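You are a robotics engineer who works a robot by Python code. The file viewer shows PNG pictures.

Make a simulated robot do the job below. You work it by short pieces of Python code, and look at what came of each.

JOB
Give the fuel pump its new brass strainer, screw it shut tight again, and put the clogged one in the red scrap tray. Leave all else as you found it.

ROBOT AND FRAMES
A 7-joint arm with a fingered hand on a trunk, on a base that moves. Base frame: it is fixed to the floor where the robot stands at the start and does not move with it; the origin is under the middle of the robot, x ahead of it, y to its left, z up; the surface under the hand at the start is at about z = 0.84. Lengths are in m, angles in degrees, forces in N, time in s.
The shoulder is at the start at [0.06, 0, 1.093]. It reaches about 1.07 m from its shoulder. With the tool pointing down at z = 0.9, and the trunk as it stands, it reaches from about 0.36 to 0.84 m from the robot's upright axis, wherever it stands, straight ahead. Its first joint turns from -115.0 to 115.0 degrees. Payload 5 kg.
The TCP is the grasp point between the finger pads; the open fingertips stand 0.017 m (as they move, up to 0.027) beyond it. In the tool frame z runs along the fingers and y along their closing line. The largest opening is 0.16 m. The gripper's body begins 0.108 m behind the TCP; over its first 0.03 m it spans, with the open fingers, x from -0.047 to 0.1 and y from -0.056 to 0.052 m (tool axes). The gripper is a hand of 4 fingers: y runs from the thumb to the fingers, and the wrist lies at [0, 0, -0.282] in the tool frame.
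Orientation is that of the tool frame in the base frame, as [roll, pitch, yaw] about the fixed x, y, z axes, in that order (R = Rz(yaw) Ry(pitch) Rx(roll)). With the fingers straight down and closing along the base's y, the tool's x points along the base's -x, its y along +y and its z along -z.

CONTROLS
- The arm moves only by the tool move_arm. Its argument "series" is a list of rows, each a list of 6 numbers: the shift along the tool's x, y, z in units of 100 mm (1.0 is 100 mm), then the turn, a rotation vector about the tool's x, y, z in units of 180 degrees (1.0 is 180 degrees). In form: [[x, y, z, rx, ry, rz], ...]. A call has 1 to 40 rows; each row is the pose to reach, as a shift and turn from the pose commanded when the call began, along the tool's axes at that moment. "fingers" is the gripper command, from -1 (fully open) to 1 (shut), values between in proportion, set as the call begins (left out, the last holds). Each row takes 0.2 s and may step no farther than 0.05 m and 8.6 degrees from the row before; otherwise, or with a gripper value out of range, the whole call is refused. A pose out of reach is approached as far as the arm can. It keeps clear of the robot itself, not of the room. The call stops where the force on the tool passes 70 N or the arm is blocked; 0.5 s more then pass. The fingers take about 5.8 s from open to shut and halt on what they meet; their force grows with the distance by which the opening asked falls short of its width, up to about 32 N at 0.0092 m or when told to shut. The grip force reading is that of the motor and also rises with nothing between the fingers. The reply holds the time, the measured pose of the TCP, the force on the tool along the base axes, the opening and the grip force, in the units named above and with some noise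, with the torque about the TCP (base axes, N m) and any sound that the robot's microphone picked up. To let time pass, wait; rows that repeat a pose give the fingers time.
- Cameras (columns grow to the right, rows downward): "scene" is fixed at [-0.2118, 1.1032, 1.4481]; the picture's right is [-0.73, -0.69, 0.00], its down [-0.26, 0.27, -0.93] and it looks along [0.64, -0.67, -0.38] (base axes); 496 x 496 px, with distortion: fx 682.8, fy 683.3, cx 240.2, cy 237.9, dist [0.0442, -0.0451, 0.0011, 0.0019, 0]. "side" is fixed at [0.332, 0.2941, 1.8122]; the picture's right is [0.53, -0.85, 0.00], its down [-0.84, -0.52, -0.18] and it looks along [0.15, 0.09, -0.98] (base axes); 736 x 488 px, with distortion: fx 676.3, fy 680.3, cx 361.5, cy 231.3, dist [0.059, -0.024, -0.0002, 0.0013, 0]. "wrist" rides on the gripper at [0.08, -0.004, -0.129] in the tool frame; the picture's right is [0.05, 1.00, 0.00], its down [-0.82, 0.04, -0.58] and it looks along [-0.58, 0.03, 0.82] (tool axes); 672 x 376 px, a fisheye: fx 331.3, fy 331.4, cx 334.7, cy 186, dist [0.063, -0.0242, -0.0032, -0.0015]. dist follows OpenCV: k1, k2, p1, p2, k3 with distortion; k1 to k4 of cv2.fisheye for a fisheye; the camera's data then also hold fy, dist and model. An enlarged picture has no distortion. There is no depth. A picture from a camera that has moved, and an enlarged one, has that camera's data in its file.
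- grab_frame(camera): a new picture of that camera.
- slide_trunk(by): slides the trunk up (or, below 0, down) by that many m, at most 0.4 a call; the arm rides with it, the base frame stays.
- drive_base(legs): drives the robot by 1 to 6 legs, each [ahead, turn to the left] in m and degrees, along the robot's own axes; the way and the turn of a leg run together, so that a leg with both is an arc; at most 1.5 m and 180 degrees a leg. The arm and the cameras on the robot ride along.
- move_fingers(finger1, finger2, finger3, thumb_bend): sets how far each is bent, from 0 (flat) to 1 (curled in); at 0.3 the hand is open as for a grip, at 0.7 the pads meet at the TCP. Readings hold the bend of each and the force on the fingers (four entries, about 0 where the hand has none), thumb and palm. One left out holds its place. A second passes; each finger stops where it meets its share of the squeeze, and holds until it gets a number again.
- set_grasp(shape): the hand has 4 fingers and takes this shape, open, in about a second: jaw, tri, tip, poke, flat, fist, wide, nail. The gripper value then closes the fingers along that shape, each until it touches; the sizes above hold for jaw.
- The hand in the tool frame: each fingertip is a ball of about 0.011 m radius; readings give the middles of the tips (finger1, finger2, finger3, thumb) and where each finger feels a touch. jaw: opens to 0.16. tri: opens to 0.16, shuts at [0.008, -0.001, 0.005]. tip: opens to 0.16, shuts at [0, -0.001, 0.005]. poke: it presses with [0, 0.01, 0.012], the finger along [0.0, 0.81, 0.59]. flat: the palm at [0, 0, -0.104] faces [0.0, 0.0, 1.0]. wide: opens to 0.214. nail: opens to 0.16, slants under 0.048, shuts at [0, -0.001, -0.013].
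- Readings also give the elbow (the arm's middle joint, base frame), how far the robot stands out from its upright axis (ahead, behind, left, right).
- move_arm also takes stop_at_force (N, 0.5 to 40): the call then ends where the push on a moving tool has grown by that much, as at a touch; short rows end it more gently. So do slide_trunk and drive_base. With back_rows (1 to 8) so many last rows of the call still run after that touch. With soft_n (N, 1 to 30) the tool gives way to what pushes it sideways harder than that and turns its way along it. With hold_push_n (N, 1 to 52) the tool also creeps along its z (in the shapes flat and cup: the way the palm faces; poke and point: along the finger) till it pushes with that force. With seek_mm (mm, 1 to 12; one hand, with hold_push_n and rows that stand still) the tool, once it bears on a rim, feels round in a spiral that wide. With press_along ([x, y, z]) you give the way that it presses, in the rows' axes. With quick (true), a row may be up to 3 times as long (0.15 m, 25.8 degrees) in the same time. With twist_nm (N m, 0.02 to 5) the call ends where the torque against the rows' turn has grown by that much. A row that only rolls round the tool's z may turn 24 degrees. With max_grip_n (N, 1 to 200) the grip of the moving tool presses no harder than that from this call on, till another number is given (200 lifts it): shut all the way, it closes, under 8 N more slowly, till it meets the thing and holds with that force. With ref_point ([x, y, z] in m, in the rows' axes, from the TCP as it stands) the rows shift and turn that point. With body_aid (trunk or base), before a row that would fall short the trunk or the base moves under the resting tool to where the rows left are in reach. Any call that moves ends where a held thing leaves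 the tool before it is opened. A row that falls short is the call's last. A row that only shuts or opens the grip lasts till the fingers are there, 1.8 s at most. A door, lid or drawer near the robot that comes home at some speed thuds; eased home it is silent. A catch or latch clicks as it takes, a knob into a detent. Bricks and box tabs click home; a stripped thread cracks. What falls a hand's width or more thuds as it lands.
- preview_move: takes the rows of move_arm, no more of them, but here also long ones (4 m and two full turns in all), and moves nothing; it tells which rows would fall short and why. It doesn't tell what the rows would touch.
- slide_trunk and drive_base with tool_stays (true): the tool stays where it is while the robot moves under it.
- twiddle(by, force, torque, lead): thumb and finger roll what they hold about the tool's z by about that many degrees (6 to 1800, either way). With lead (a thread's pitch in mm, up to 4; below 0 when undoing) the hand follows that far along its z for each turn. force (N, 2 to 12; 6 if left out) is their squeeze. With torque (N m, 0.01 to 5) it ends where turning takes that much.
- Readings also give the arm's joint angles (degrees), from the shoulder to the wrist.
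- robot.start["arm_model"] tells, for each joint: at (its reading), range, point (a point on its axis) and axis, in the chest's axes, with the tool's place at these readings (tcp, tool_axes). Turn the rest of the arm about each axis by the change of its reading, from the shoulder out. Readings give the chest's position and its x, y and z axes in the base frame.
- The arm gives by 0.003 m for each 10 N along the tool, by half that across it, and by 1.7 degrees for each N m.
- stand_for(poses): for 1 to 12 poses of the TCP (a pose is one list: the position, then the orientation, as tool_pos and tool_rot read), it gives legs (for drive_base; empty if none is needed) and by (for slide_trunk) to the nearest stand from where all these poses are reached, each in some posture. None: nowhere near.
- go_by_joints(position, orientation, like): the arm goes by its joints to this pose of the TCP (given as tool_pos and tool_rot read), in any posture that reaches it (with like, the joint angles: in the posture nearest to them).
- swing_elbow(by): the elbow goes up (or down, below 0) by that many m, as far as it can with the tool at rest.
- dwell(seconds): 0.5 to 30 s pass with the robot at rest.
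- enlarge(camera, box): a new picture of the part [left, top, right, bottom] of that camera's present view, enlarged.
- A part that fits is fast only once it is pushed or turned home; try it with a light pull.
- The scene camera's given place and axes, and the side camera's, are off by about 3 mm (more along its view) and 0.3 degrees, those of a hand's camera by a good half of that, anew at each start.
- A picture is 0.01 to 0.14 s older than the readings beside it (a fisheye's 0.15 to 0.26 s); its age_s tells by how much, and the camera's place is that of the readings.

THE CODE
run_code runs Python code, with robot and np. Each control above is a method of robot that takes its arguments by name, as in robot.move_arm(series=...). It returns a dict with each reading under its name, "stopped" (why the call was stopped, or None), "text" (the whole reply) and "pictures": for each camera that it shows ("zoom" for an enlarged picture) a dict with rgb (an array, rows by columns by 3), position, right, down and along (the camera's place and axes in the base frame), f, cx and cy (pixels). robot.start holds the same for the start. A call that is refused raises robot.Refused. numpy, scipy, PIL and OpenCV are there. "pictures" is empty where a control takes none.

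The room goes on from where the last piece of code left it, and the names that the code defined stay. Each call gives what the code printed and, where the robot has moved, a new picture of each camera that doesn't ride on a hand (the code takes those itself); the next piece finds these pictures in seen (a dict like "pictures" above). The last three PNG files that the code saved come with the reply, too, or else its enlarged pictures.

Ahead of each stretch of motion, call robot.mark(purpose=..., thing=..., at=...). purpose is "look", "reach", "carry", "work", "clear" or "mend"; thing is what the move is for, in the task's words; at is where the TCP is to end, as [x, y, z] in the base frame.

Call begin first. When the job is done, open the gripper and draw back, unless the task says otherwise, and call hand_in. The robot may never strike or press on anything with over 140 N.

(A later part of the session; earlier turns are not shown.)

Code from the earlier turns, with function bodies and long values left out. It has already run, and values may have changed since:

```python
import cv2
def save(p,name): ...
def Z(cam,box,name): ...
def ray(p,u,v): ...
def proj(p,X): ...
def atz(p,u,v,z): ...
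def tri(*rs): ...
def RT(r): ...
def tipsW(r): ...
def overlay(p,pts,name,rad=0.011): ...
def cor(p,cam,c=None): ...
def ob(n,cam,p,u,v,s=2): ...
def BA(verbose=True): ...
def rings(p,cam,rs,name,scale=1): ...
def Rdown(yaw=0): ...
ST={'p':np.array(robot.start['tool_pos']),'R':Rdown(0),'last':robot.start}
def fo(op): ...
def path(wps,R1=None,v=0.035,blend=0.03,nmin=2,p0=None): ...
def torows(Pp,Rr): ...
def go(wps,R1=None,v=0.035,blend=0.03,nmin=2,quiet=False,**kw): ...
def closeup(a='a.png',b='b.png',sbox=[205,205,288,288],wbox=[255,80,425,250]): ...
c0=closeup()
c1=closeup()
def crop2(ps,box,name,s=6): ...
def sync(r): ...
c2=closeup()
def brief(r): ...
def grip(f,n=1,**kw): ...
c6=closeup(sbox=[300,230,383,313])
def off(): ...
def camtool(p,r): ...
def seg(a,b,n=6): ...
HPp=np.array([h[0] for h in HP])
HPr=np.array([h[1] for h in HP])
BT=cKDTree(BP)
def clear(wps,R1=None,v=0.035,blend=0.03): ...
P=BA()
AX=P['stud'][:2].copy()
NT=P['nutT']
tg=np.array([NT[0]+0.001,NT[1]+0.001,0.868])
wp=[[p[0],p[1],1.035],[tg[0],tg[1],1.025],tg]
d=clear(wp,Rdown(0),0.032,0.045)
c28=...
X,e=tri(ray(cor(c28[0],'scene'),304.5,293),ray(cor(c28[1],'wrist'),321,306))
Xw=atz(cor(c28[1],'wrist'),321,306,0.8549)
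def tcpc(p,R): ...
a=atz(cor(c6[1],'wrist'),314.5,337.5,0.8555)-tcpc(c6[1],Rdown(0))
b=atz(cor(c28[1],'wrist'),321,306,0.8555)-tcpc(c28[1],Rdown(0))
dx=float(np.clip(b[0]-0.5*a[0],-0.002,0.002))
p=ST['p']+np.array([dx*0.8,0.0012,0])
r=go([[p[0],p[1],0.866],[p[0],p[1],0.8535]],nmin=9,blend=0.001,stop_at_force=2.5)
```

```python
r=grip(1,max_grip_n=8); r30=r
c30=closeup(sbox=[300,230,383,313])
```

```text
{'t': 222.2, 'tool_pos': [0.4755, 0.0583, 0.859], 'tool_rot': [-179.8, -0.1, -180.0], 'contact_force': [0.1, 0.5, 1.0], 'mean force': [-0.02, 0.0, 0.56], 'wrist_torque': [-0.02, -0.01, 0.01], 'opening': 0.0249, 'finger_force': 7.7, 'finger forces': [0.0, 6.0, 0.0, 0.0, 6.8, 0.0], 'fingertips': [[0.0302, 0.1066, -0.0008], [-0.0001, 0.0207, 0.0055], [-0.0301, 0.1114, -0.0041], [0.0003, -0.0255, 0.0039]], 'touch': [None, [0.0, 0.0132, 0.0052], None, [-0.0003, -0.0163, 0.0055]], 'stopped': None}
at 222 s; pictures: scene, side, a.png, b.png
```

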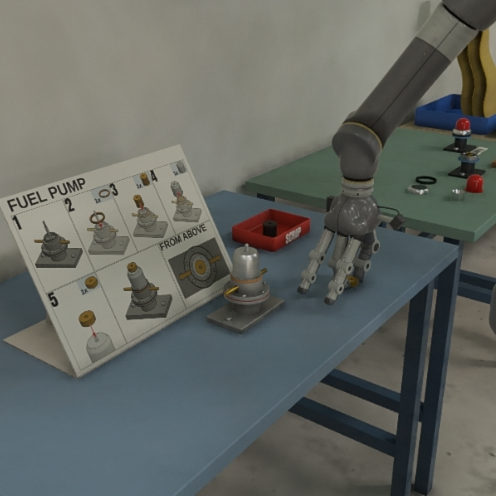

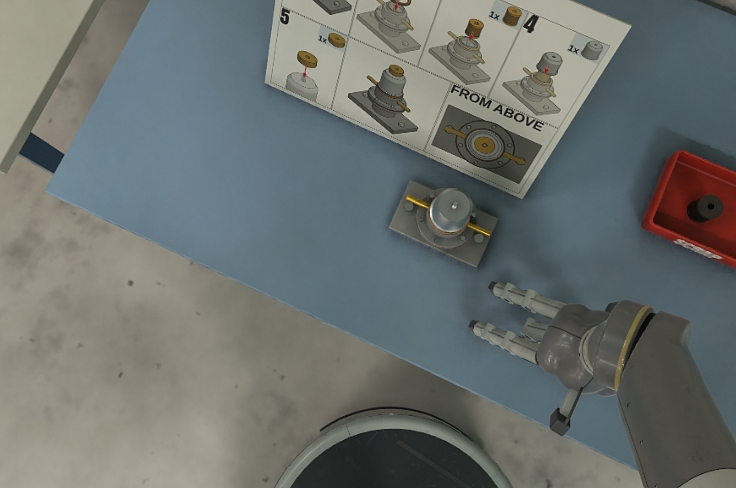

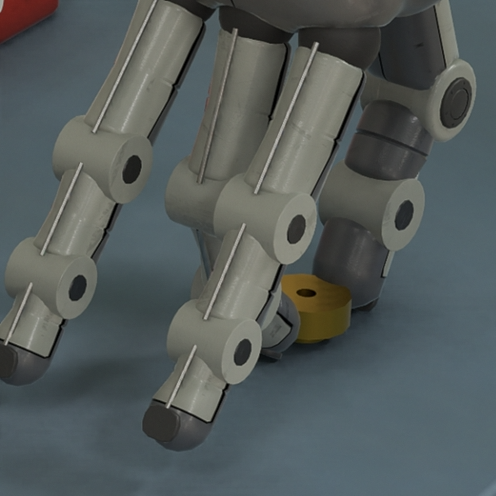

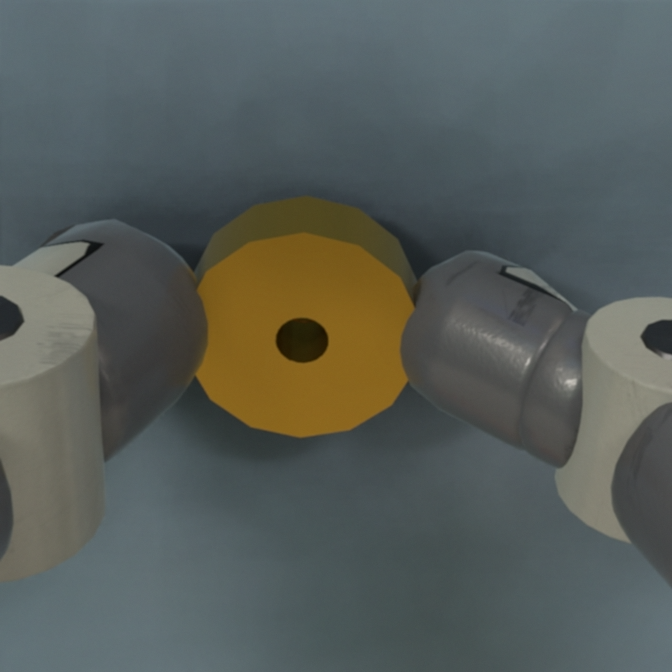

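```python
sync(r);p=ST['p']
tg=np.array([AX[0],AX[1]+0.0015,1.003])
robot.mark(purpose='carry',thing='brass nut of the fuel pump',at=[float(tg[0]),float(tg[1]),0.986])
wp=[[p[0],p[1],1.02],[tg[0],tg[1],1.04],tg]
d=clear(wp,Rdown(0),0.028,0.05)
r=go(wp,Rdown(0),0.028,0.05,quiet=True);print(r['stopped'])
r=robot.dwell(seconds=0.5);brief(r);ST['last']=r; r31=r
c31=closeup()
s31=Z('side',[387,172,510,254],'c.png')
```

```text
rows 22 board 0.1 stud 0.028
every row is in reach
fingertips at the last pose, as now bent (base frame): [[0.521, 0.393, 1.004], [0.551, 0.306, 0.997], [0.581, 0.397, 1.007], [0.551, 0.26, 0.999]]
cmd [0.5499 0.2855 1.003 ] meas-cmd mm [ 1.4 -0.5 -1. ]
None
{'t': 227.4, 'tool_pos': [0.5512, 0.2849, 1.0024], 'tool_rot': [-179.9, -0.1, -180.0], 'contact_force': [-0.2, -0.4, -1.2], 'mean force': [-0.53, 0.07, -0.45], 'wrist_torque': [0.03, 0.0, -0.02], 'opening': 0.0246, 'finger_force': 8.1, 'finger forces': [0.1, 6.0, 0.0, 0.0, 6.0, 0.2], 'fingertips': [[0.0297, 0.1027, 0.0019], [-0.0001, 0.0207, 0.0055], [-0.0299, 0.1081, -0.001], [0.0003, -0.0255, 0.0039]], 'touch': [None, [-0.0002, 0.0132, 0.0056], None, [0.0003, -0.015, 0.0044]], 'stopped': None}
at 227 s; pictures: scene, side, a.png, b.png, c.png
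```

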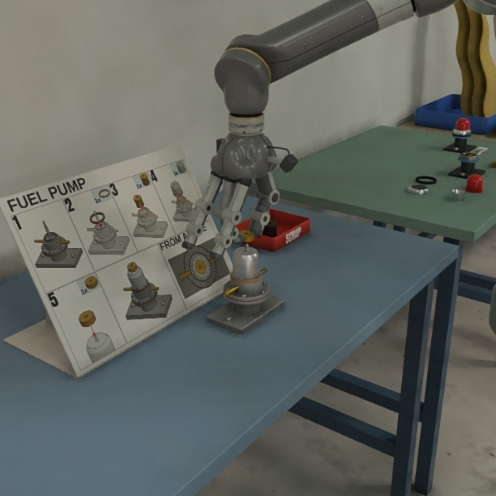

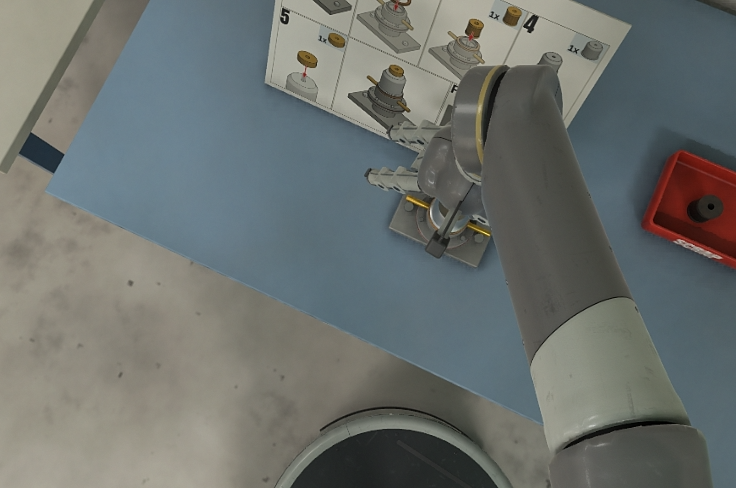

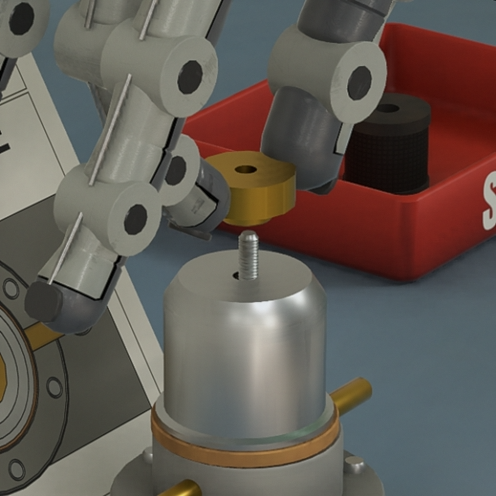

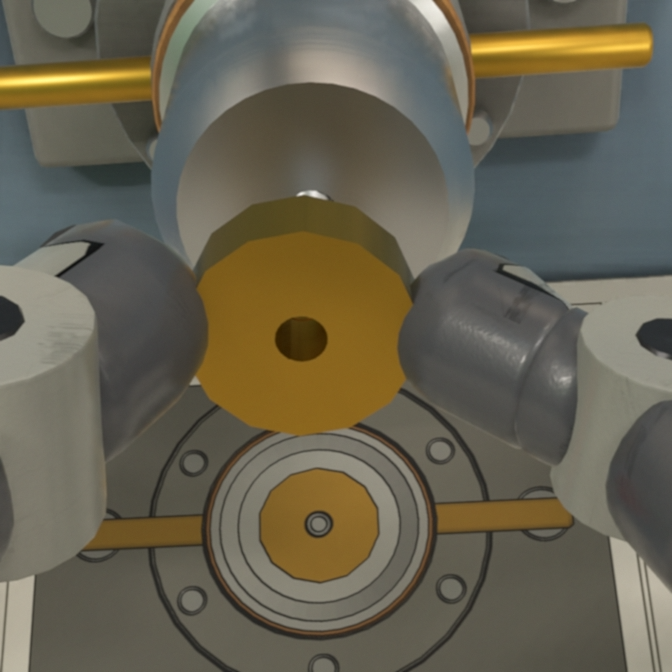

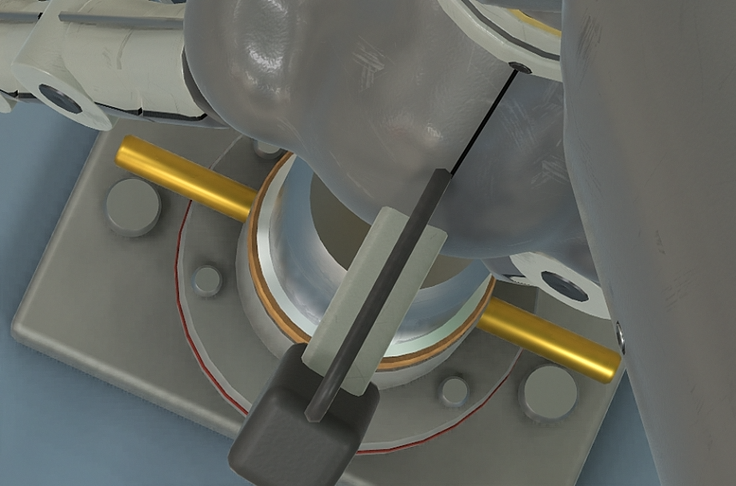

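```python
X,e=tri(ray(cor(c31[0],'scene'),246,169),ray(cor(c31[1],'wrist'),301,339));print(X,e,'offset mm',(X[:2]-AX)*1000)
print('stud base pred',proj(cor(c31[1],'wrist'),[AX[0],AX[1],0.9648]),'b1',proj(cor(c31[1],'wrist'),P['b1']))
rs=[(X[0],X[1],X[2],.0148),(X[0],X[1],X[2]-.011,.0148),(X[0],X[1],X[2],.0033),(AX[0],AX[1],.9648,.003),(AX[0],AX[1],.9782,.002)]
rings(c31[0],'scene',rs,'a.png',2);rings(c31[1],'wrist',rs,'b.png',1.5)
print(tcpc(c31[1],Rdown(0)))
```

```text
[0.5523 0.2829 0.998 ] [0.0003, 0.0003] offset mm [ 2.4609 -1.1172]
stud base pred [[311.0918 203.1391]] b1 [[62.3314  1.3257]]
[0.5522 0.2854 1.0008]
at 227 s; pictures: a.png, b.png
```

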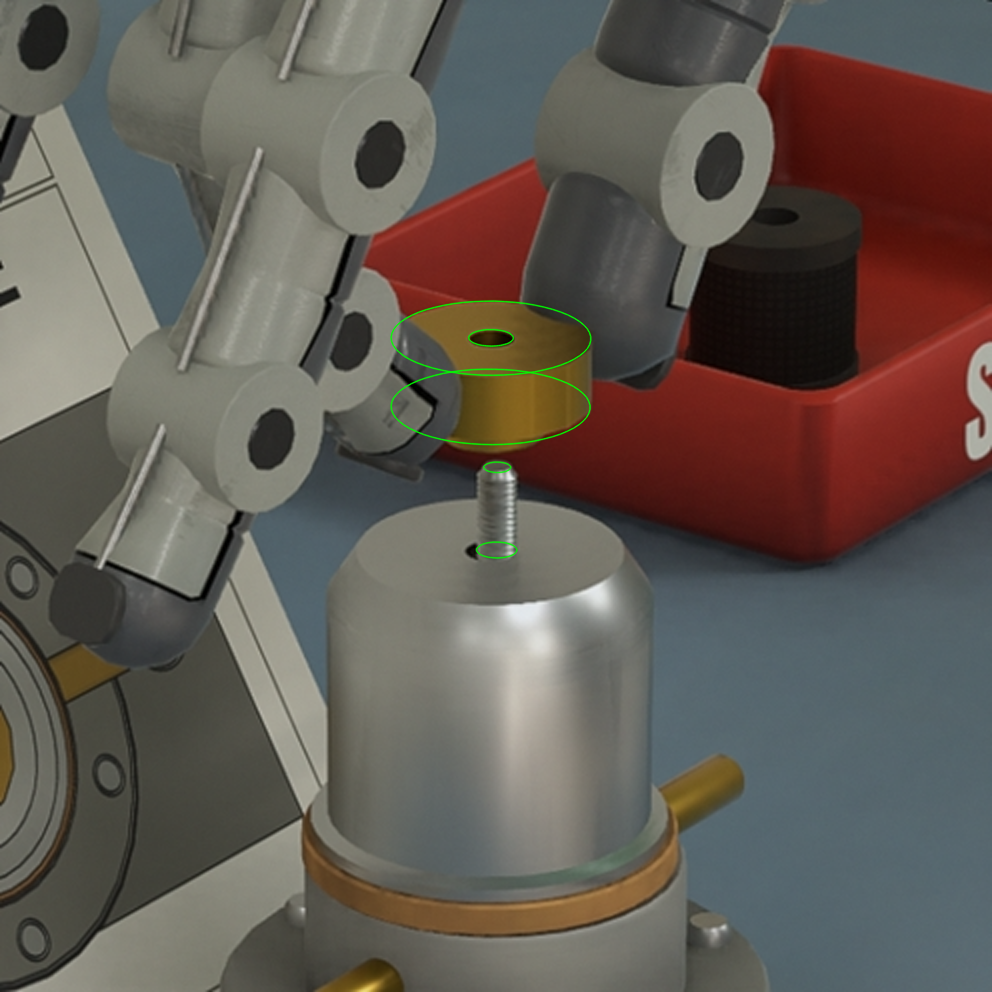

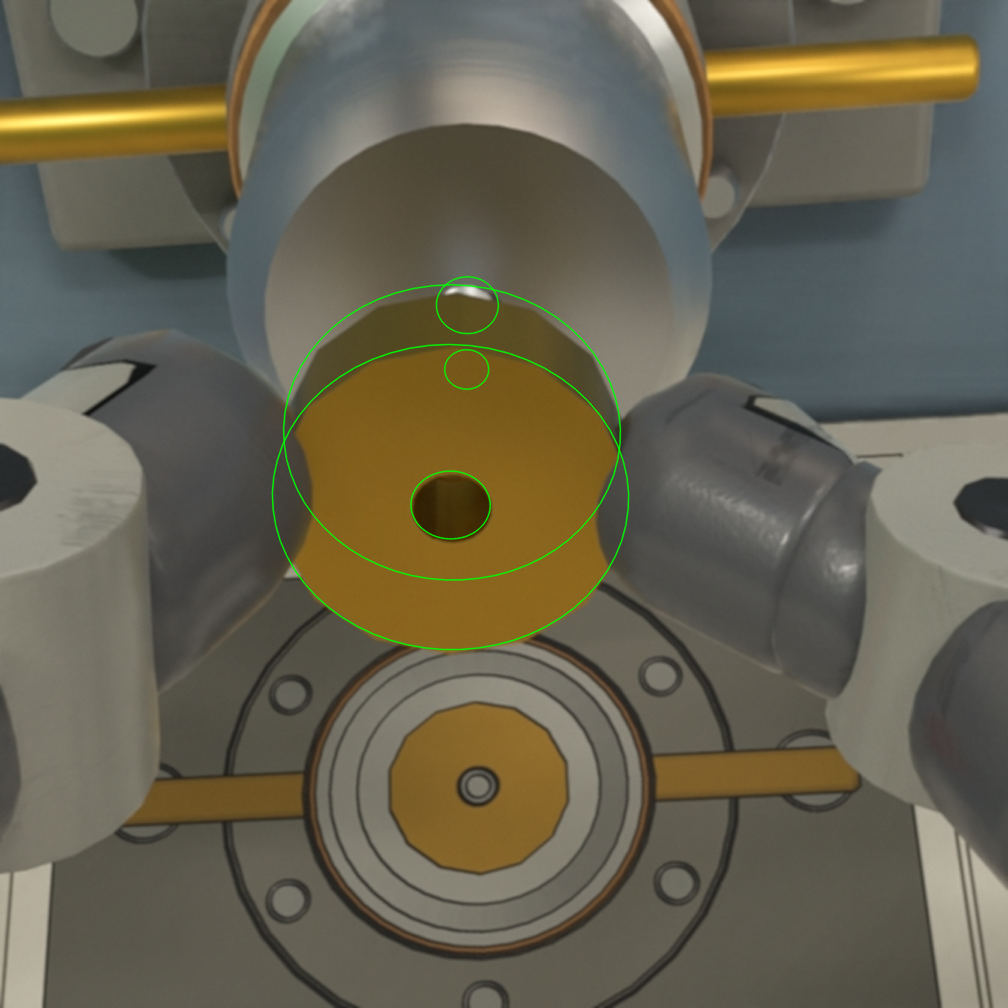

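```python
r=go([ST['p']+np.array([-0.0022,0.0012,-0.003])],nmin=3)
c32=closeup()
def darkc(p,box,thr=0.62):
    g=p['rgb'][box[1]:box[3],box[0]:box[2]].astype(float)[...,0]
    g=cv2.GaussianBlur(g,(0,0),0.8)
    m=(g<np.percentile(g,80)*thr).astype(np.uint8)
    n,l,s,c=cv2.connectedComponentsWithStats(m)
    i=1+np.argmax(s[1:,4]);x,y,w_,h_,_=s[i]
    return box[0]+x+(w_-1)/2,box[1]+y+(h_-1)/2,w_,h_
for c in (c31,c32):
    a=darkc(c[0],[228,160,270,190],0.85);b=darkc(c[1],[260,300,345,380],0.85);print(a,b)
    X,e=tri(ray(cor(c[0],'scene'),*a[:2]),ray(cor(c[1],'wrist'),*b[:2]));print(X,e,'offset mm',(X[:2]-AX)*1000)
rs=[(X[0],X[1],X[2],.0033),(AX[0],AX[1],.9648,.003),(AX[0],AX[1],X[2],.0148)]
rings(c32[0],'scene',rs,'a.png',2);rings(c32[1],'wrist',rs,'b.png',1.5)
```

```text
{'t': 228.3, 'tool_pos': [0.5489, 0.2868, 0.9989], 'tool_rot': [-179.8, -0.1, -180.0], 'contact_force': [-0.5, 0.5, -0.9], 'wrist_torque': [0.0, 0.01, 0.0], 'opening': 0.0246, 'finger_force': 7.9, 'finger forces': [0.0, 5.9, 0.0, 0.0, 6.1, 0.0], 'fingertips': [[0.0297, 0.1027, 0.0019], [-0.0001, 0.0207, 0.0055], [-0.0299, 0.1081, -0.001], [0.0003, -0.0255, 0.0039]], 'touch': [None, [0.0001, 0.013, 0.0062], None, [0.0002, -0.0153, 0.0037]], 'stopped': None}
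cmd [0.5477 0.2867 1.    ] meas-cmd mm [ 1.2  0.1 -1.1]
(np.float64(251.5), np.float64(172.5), np.int32(36), np.int32(26)) (np.float64(300.5), np.float64(338.5), np.int32(54), np.int32(46))
[0.5516 0.2824 0.9974] [0.0013, 0.0013] offset mm [ 1.7548 -1.5937]
(np.float64(253.0), np.float64(174.5), np.int32(33), np.int32(30)) (np.float64(300.5), np.float64(338.5), np.int32(54), np.int32(46))
[0.5482 0.2835 0.9972] [0.0003, 0.0003] offset mm [-1.6287 -0.5677]
at 228 s; pictures: scene, side, a.png, b.png
```

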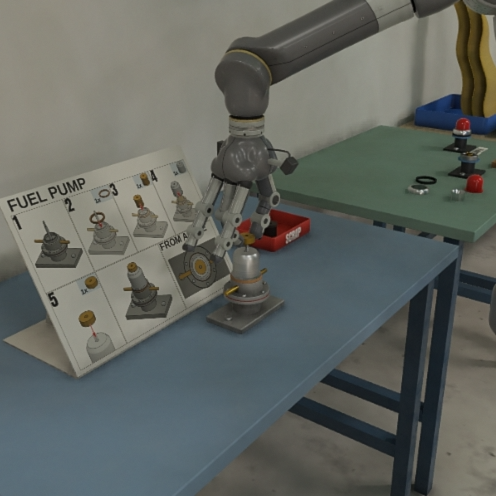

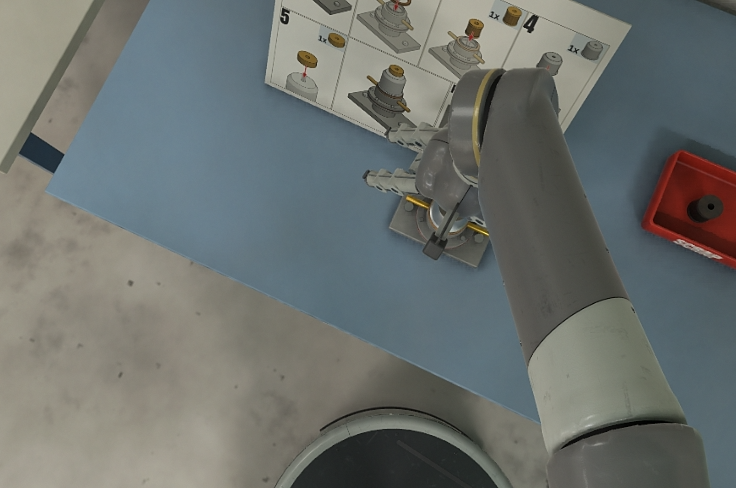

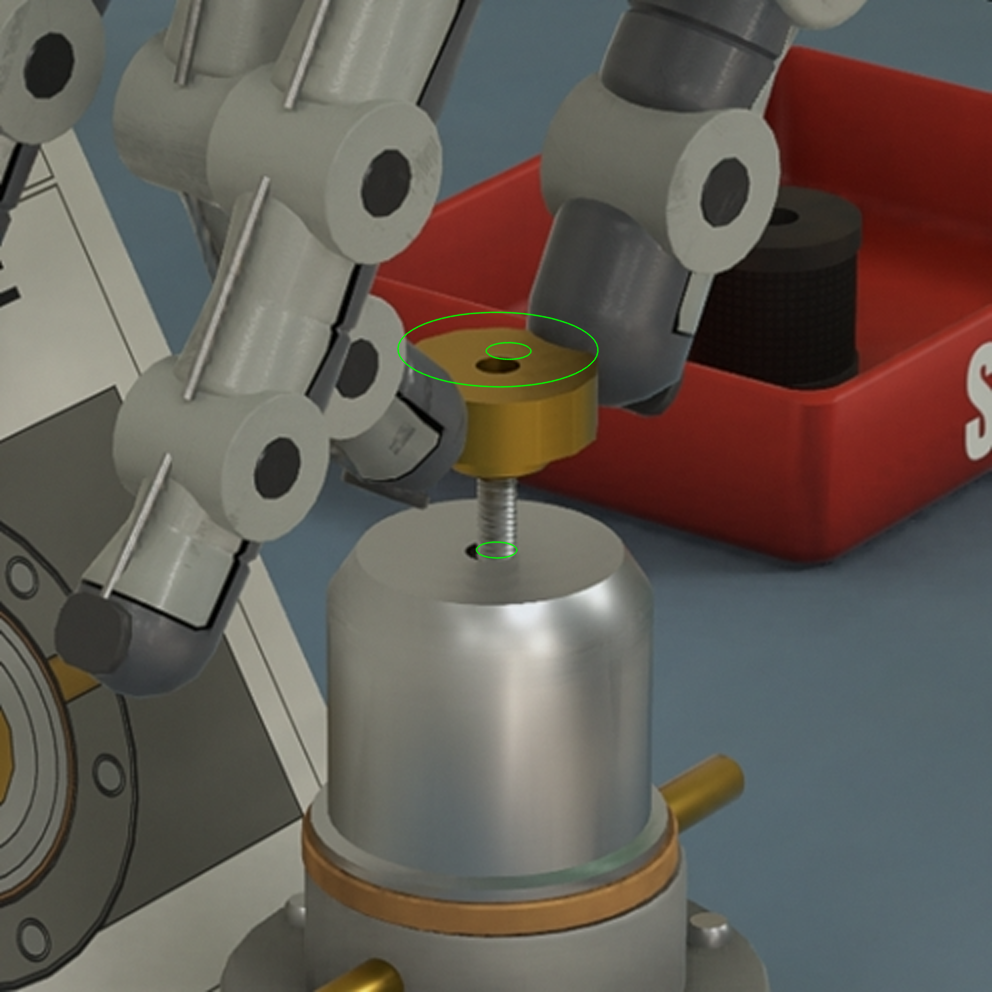

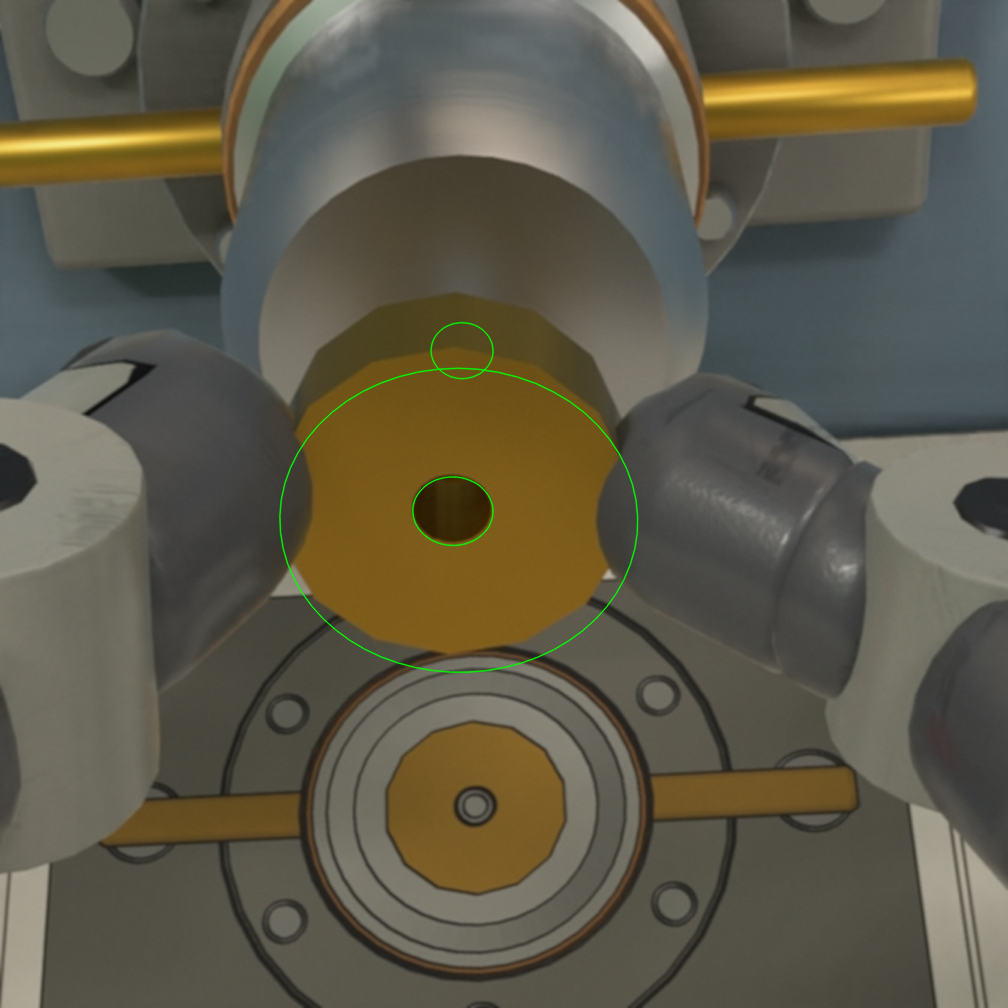

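```python
X,e=tri(ray(cor(c32[0],'scene'),248.6,182.3),ray(cor(c32[1],'wrist'),300.5,338.5));print(X,e,'offset mm',(X[:2]-AX)*1000)
p=ST['p']
r=go([[p[0],p[1]+0.0002,0.985]],nmin=12,stop_at_force=2.5)
c33=closeup()
crop2([c0[0],c33[0]],[190,170,310,310],'c.png',5)
```

```text
[0.55   0.2835 0.9942] [0.0002, 0.0002] offset mm [ 0.1446 -0.537 ]
{'t': 230.9, 'tool_pos': [0.5479, 0.2851, 0.9874], 'tool_rot': [-179.9, -0.1, -180.0], 'contact_force': [-0.7, -1.6, -1.2], 'wrist_torque': [0.04, 0.0, -0.04], 'opening': 0.0256, 'finger_force': 7.4, 'finger forces': [0.0, 6.3, 0.0, 0.1, 7.5, 0.1], 'fingertips': [[0.0295, 0.1073, -0.0005], [-0.0001, 0.0207, 0.0055], [-0.0299, 0.1081, -0.001], [0.0, -0.0236, 0.0027]], 'touch': [None, [0.0003, 0.0131, 0.0048], None, [0.0, -0.0149, 0.0032]], 'stopped': "stopped in row 10: the force on the tool changed by as much as was asked; the commanded pose now lies on the row's line, as far along as the tool got"}
  >> stopped in row 10: the force on the tool changed by as much as was asked; the commanded pose now lies on the row's line, as far along as the tool got
cmd [0.5479 0.2851 0.9874] meas-cmd mm [0. 0. 0.]
at 231 s; pictures: scene, side, a.png, b.png, c.png
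```

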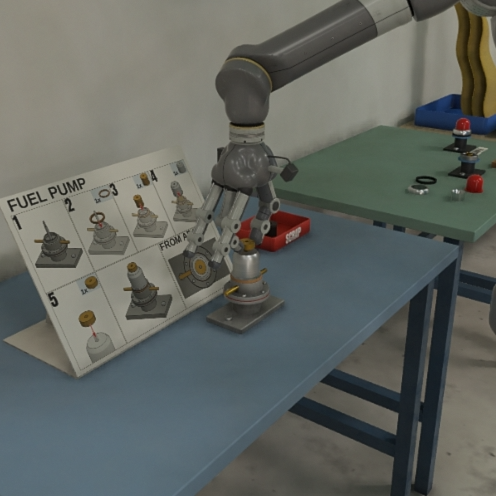

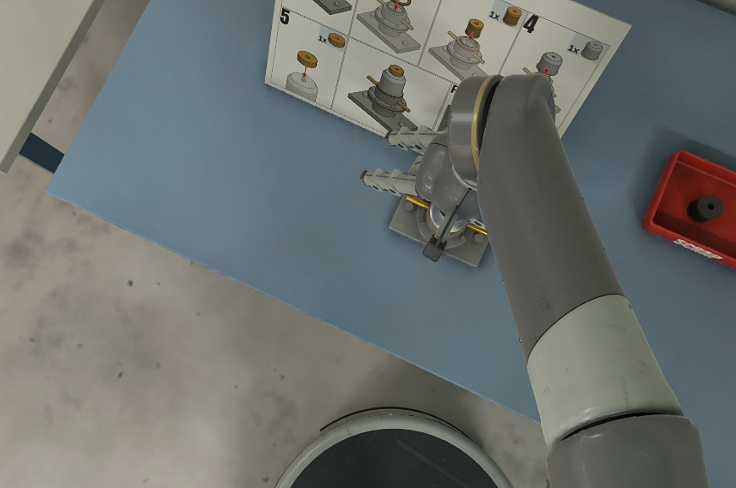

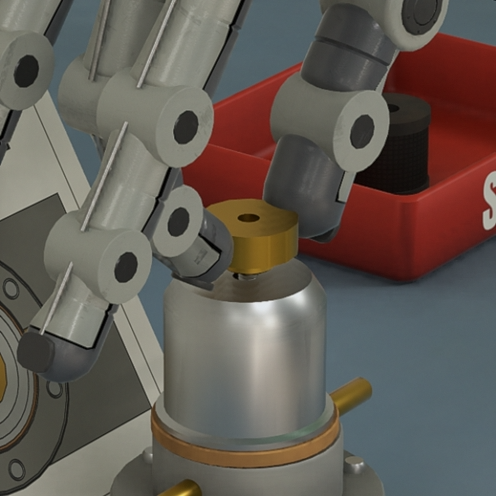

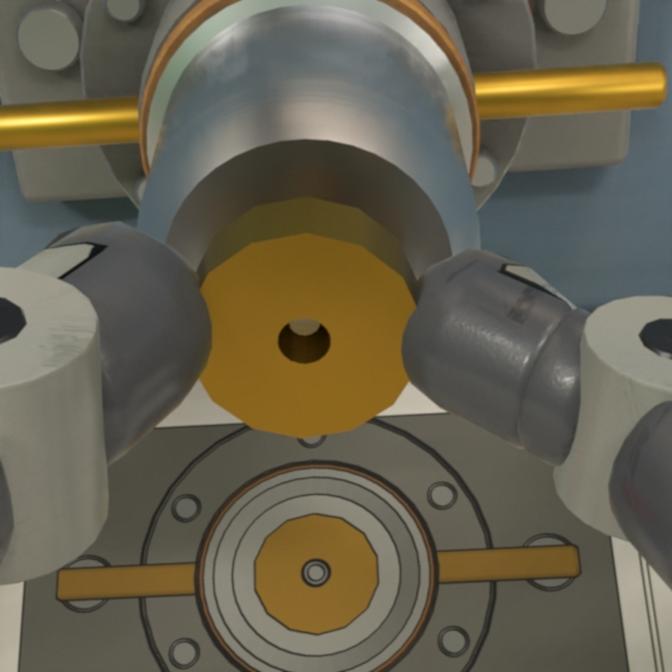

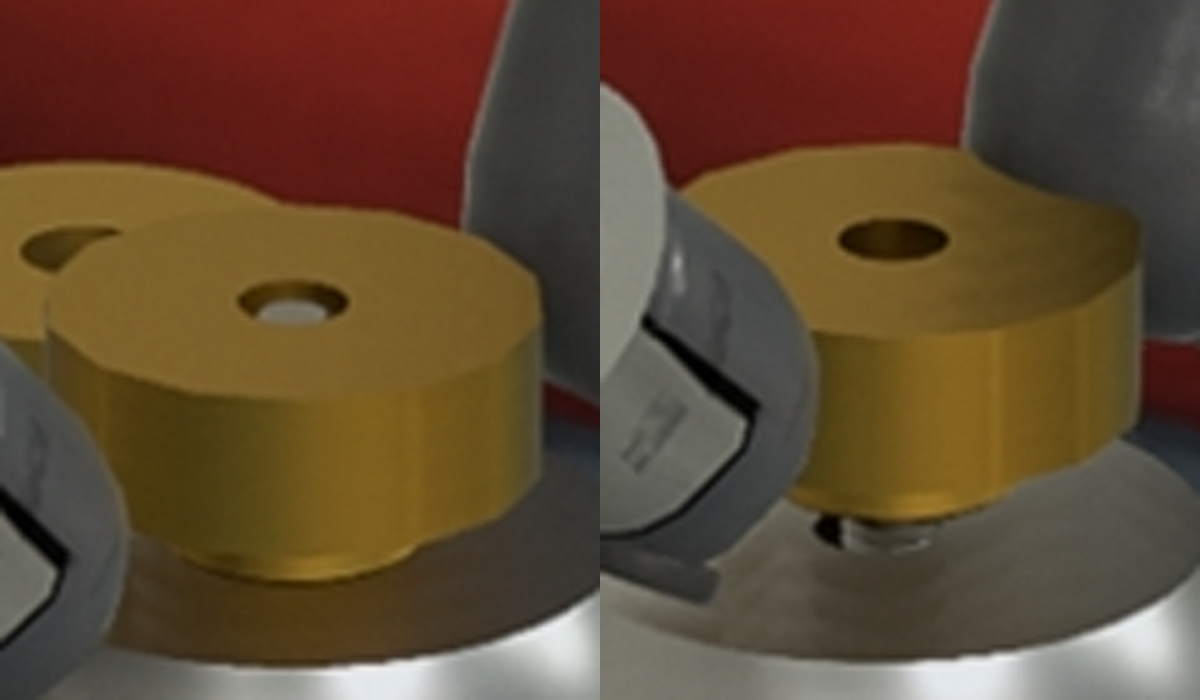

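```python
robot.mark(purpose='work',thing='brass nut of the fuel pump',at=[float(AX[0]),float(AX[1]),0.980])
rows=[[0,0,0,0,0,a/180] for a in (4,12,22,32,42,51,57,60)]
r=robot.move_arm(series=rows,hold_push_n=2,twist_nm=0.15);brief(r);sync(r)
c34=closeup()
crop2([c33[0],c34[0]],[190,170,310,310],'c.png',5)
```

```text
{'t': 232.8, 'tool_pos': [0.5482, 0.2853, 0.9872], 'tool_rot': [179.6, 0.2, 120.1], 'contact_force': [2.0, -2.3, -0.1], 'wrist_torque': [0.05, -0.04, 0.03], 'opening': 0.0257, 'finger_force': 7.9, 'finger forces': [0.0, 7.0, 0.0, 0.0, 6.0, 0.1], 'fingertips': [[0.0295, 0.1073, -0.0005], [0.0, 0.0224, 0.0053], [-0.0299, 0.1081, -0.001], [0.0, -0.0236, 0.0027]], 'touch': [None, [0.0006, 0.0121, 0.0063], None, [0.0002, -0.0138, 0.0029]], 'stopped': None}
at 233 s; pictures: scene, side, a.png, b.png, c.png
```

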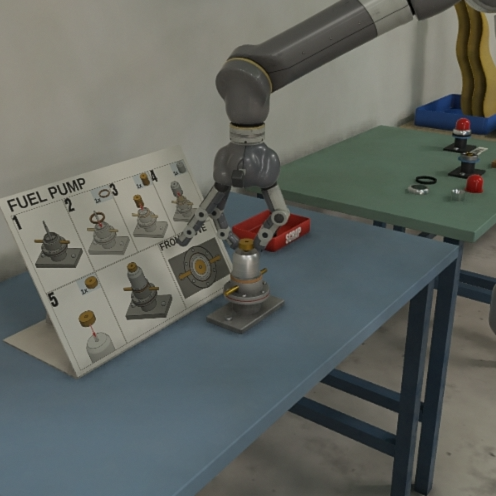

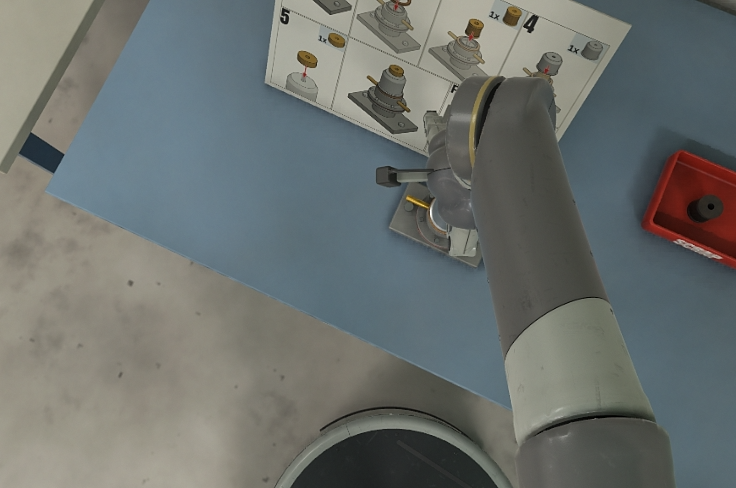

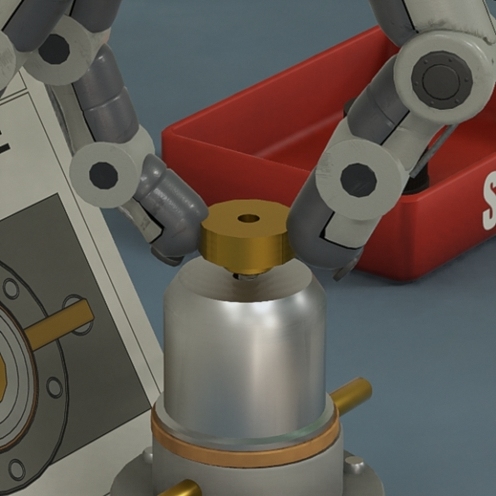

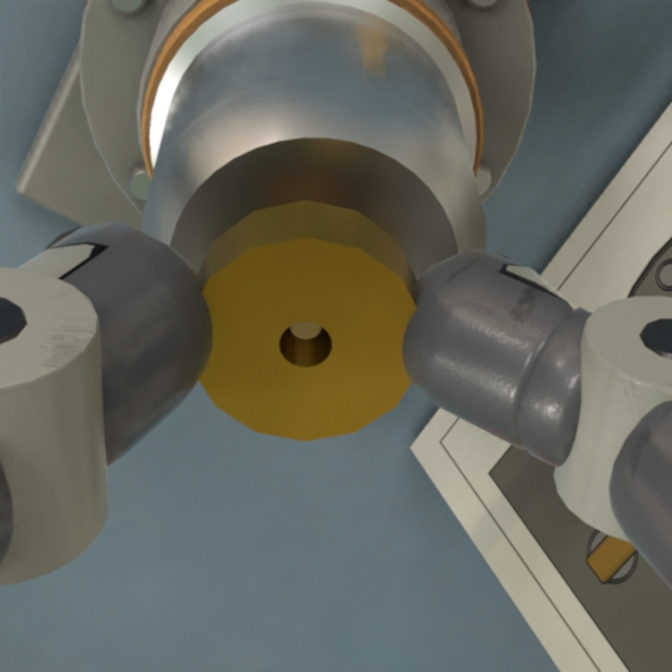

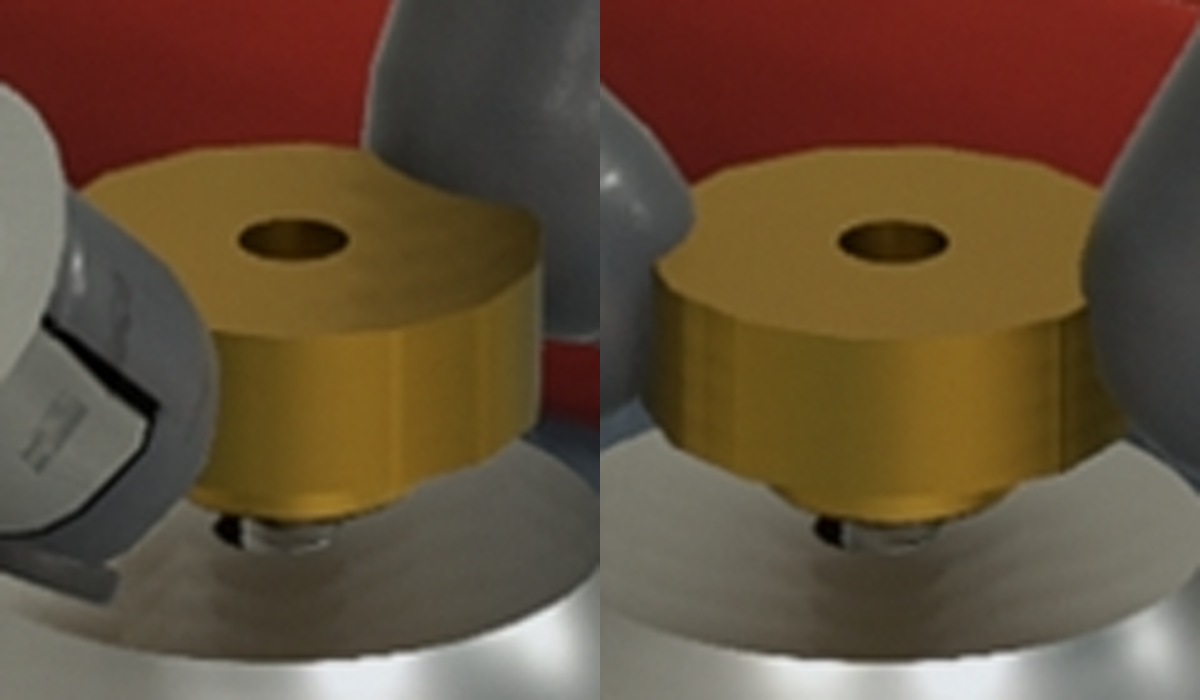

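```python
r=grip(fo(0.038),max_grip_n=200);sync(r)
def wind(tg,yaw1,yaw0,**kw):
    # first two rows shift (and turn a little), the rest only roll
    s=np.sign(yaw1-yaw0)
    ys=[yaw0+s*3,yaw0+s*10]; Pp=[(ST['p']+tg)/2,tg]
    n=int(np.ceil((abs(yaw1-yaw0)-18)/21))
    for y in list(np.linspace(yaw0+s*10,yaw1-s*8,n+1)[1:])+[yaw1]: ys.append(y);Pp.append(tg)
    r=robot.move_arm(series=torows(Pp,[Rdown(y) for y in ys]),**kw);brief(r);sync(r);return r
r=wind(np.array([0.5492,0.2842,0.9843]),60,-60)
c35=closeup()
print(tcpc(c35[1],Rdown(60)))
```

```text
{'t': 234.3, 'tool_pos': [0.5481, 0.2878, 0.9855], 'tool_rot': [179.8, 0.1, 119.8], 'contact_force': [-0.4, 0.4, 1.0], 'mean force': [0.57, -0.52, 0.53], 'wrist_torque': [-0.01, -0.03, 0.0], 'opening': 0.0379, 'finger_force': 0.3, 'finger forces': [0.0, 0.0, 0.0, 0.0, 0.0, 0.0], 'fingertips': [[0.0299, 0.123, -0.0133], [-0.0001, 0.0295, 0.006], [-0.0297, 0.1212, -0.0106], [-0.0004, -0.031, 0.004]], 'stopped': None}
{'t': 236.3, 'tool_pos': [0.5489, 0.2835, 0.9846], 'tool_rot': [179.8, -0.1, -119.8], 'contact_force': [0.3, -0.4, -0.8], 'wrist_torque': [0.01, 0.01, -0.05], 'opening': 0.0379, 'finger_force': 0.0, 'finger forces': [0.0, 0.1, 0.1, 0.0, 0.0, 0.0], 'fingertips': [[0.03, 0.1251, -0.015], [-0.0001, 0.0295, 0.006], [-0.0301, 0.1246, -0.0148], [-0.0004, -0.031, 0.004]], 'stopped': None}
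[0.5503 0.2829 0.9848]
at 236 s; pictures: scene, side, a.png, b.png
```

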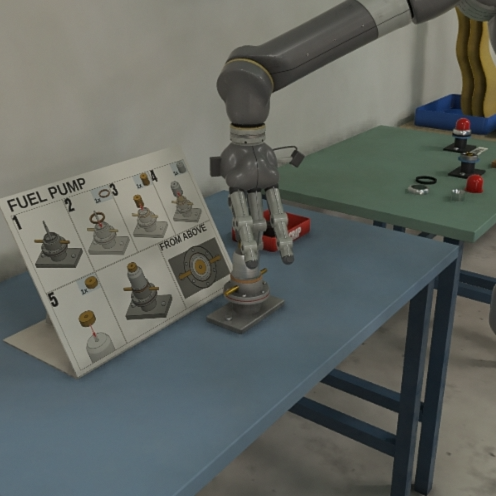

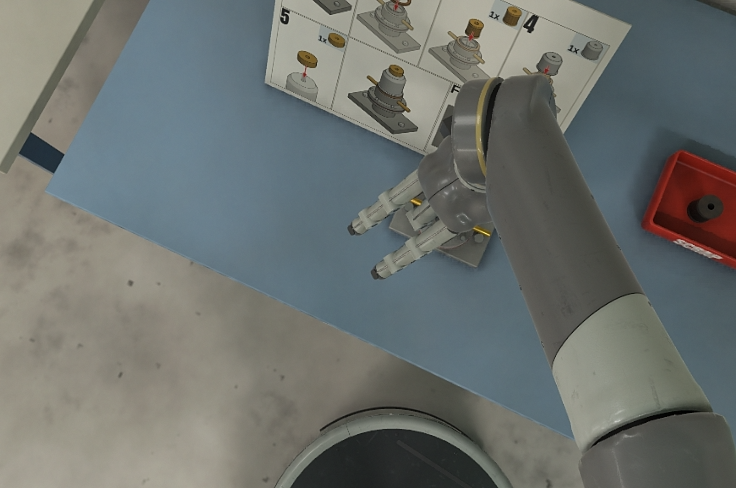

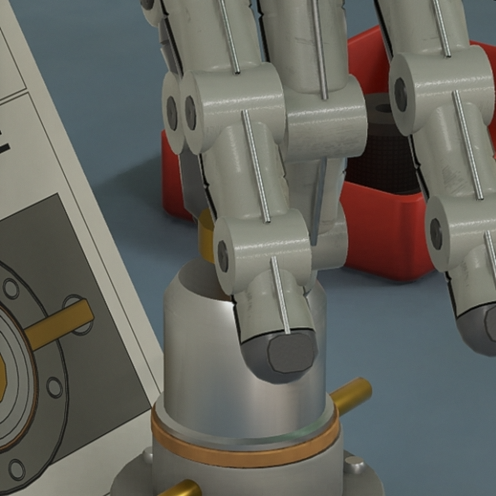

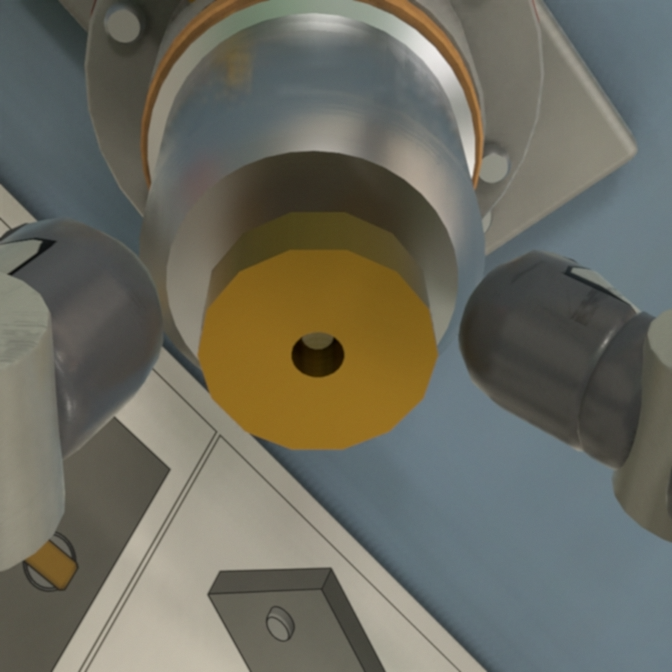

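```python
print([(y,round((BT.query(np.array([AX[0],AX[1],0.98])+HPp@Rdown(y).T)[0]-HPr).min(),3)) for y in range(-120,121,30)])
r=robot.twiddle(by=1620,force=10,lead=1.0,torque=0.2);brief(r);sync(r)
c36=closeup()
crop2([c0[0],c36[0]],[190,190,310,310],'c.png',5)
```

```text
[(-120, np.float64(0.03)), (-90, np.float64(0.022)), (-60, np.float64(0.023)), (-30, np.float64(0.047)), (0, np.float64(0.088)), (30, np.float64(0.108)), (60, np.float64(0.094)), (90, np.float64(0.088)), (120, np.float64(0.09))]
{'t': 301.4, 'tool_pos': [0.5516, 0.2847, 0.9806], 'tool_rot': [179.3, 0.2, -71.0], 'contact_force': [-0.6, -0.2, -0.1], 'mean force': [0.07, 1.3, 0.29], 'wrist_torque': [0.02, 0.0, 0.01], 'opening': 0.0342, 'finger_force': 0.2, 'finger forces': [0.0, 0.0, 0.0, 0.0, 0.0, 0.1], 'fingertips': [[0.0299, 0.1231, -0.0139], [-0.0002, 0.0292, 0.0065], [-0.0308, 0.1181, -0.0091], [-0.0006, -0.0303, 0.0048]], 'stopped': None}
  >> fingers rolled: 1390.0
  >> strokes: 8
at 301 s; pictures: scene, side, a.png, b.png, c.png
```

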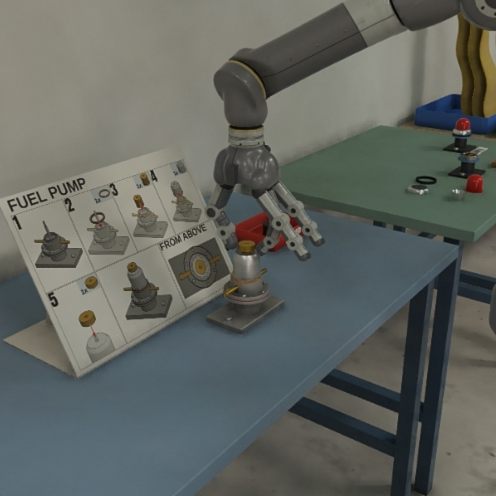

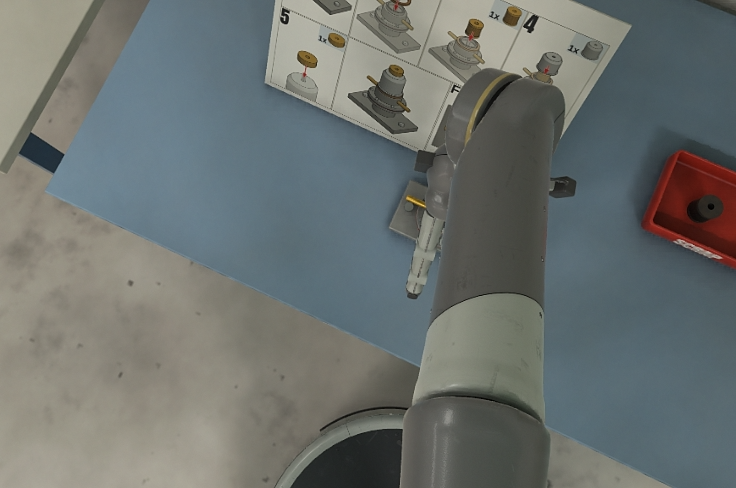

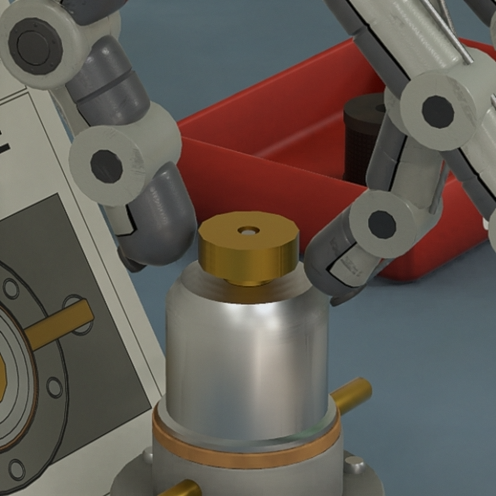

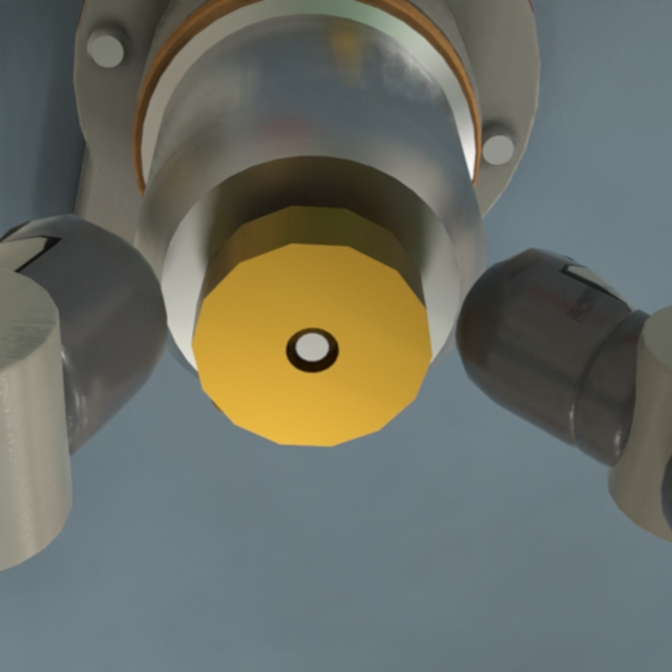

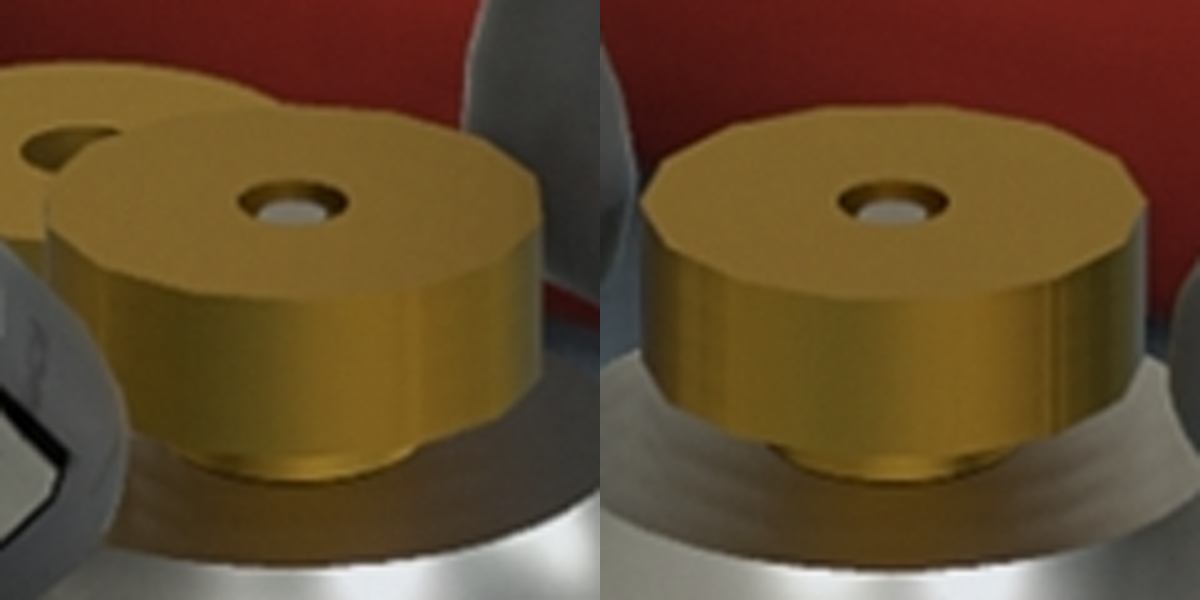

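```python
print(r['text'])
def shift(a,b,box):
    A=cv2.cvtColor(a['rgb'],cv2.COLOR_RGB2GRAY).astype(np.float32);B=cv2.cvtColor(b['rgb'],cv2.COLOR_RGB2GRAY).astype(np.float32)
    out=[]
    for I in (A,B):
        pr=I[box[1]:box[3],box[0]:box[2]].mean(1);g=np.abs(np.diff(pr));g=np.clip(g-0.3*g.max(),0,None)
        out.append((g*np.arange(len(g))).sum()/g.sum())
    return (out[1]-out[0])*0.322
for c in (c1,c2,c33,c34,c36): pass
print('hole far edge, mm lower than at start:',shift(c0[0],c36[0],[245,222,253,229]))
```

```text
t: 301.4
tool_pos: [0.5516, 0.2847, 0.9806]
tool_rot: [179.3, 0.2, -71.0]
contact_force: [-0.6, -0.2, -0.1]
mean force: [0.07, 1.3, 0.29]
wrist_torque: [0.02, 0.0, 0.01]
opening: 0.0342
finger_force: 0.2
shape: tip
bend: [0.03, 0.61, 0.08, 0.62]
finger forces: [0.0, 0.0, 0.0, 0.0, 0.0, 0.1]
fingertips: [[0.0299, 0.1231, -0.0139], [-0.0002, 0.0292, 0.0065], [-0.0308, 0.1181, -0.0091], [-0.0006, -0.0303, 0.0048]]
joint angles: [-51.1, 29.0, -28.1, 92.9, -5.3, 73.7, 159.2]
elbow: [0.2105, 0.1565, 1.4131]
trunk travel left (down, up): [-0.702, 0.288]
robot x, y, heading: [0.0017, 0.0017, -0.1]
stands out: [0.633, 0.302, 0.345, 0.345]
chest position: [-0.0004, -0.0009, 1.0917]
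chest axes: [[1.0, -0.0001, -0.0001], [0.0001, 1.0, -0.0002], [0.0001, 0.0002, 1.0]]
fingers rolled: 1390.0
strokes: 8
hole far edge, mm lower than at start: -0.0012516138007936126
at 301 s; pictures: none, as the robot has not moved
```

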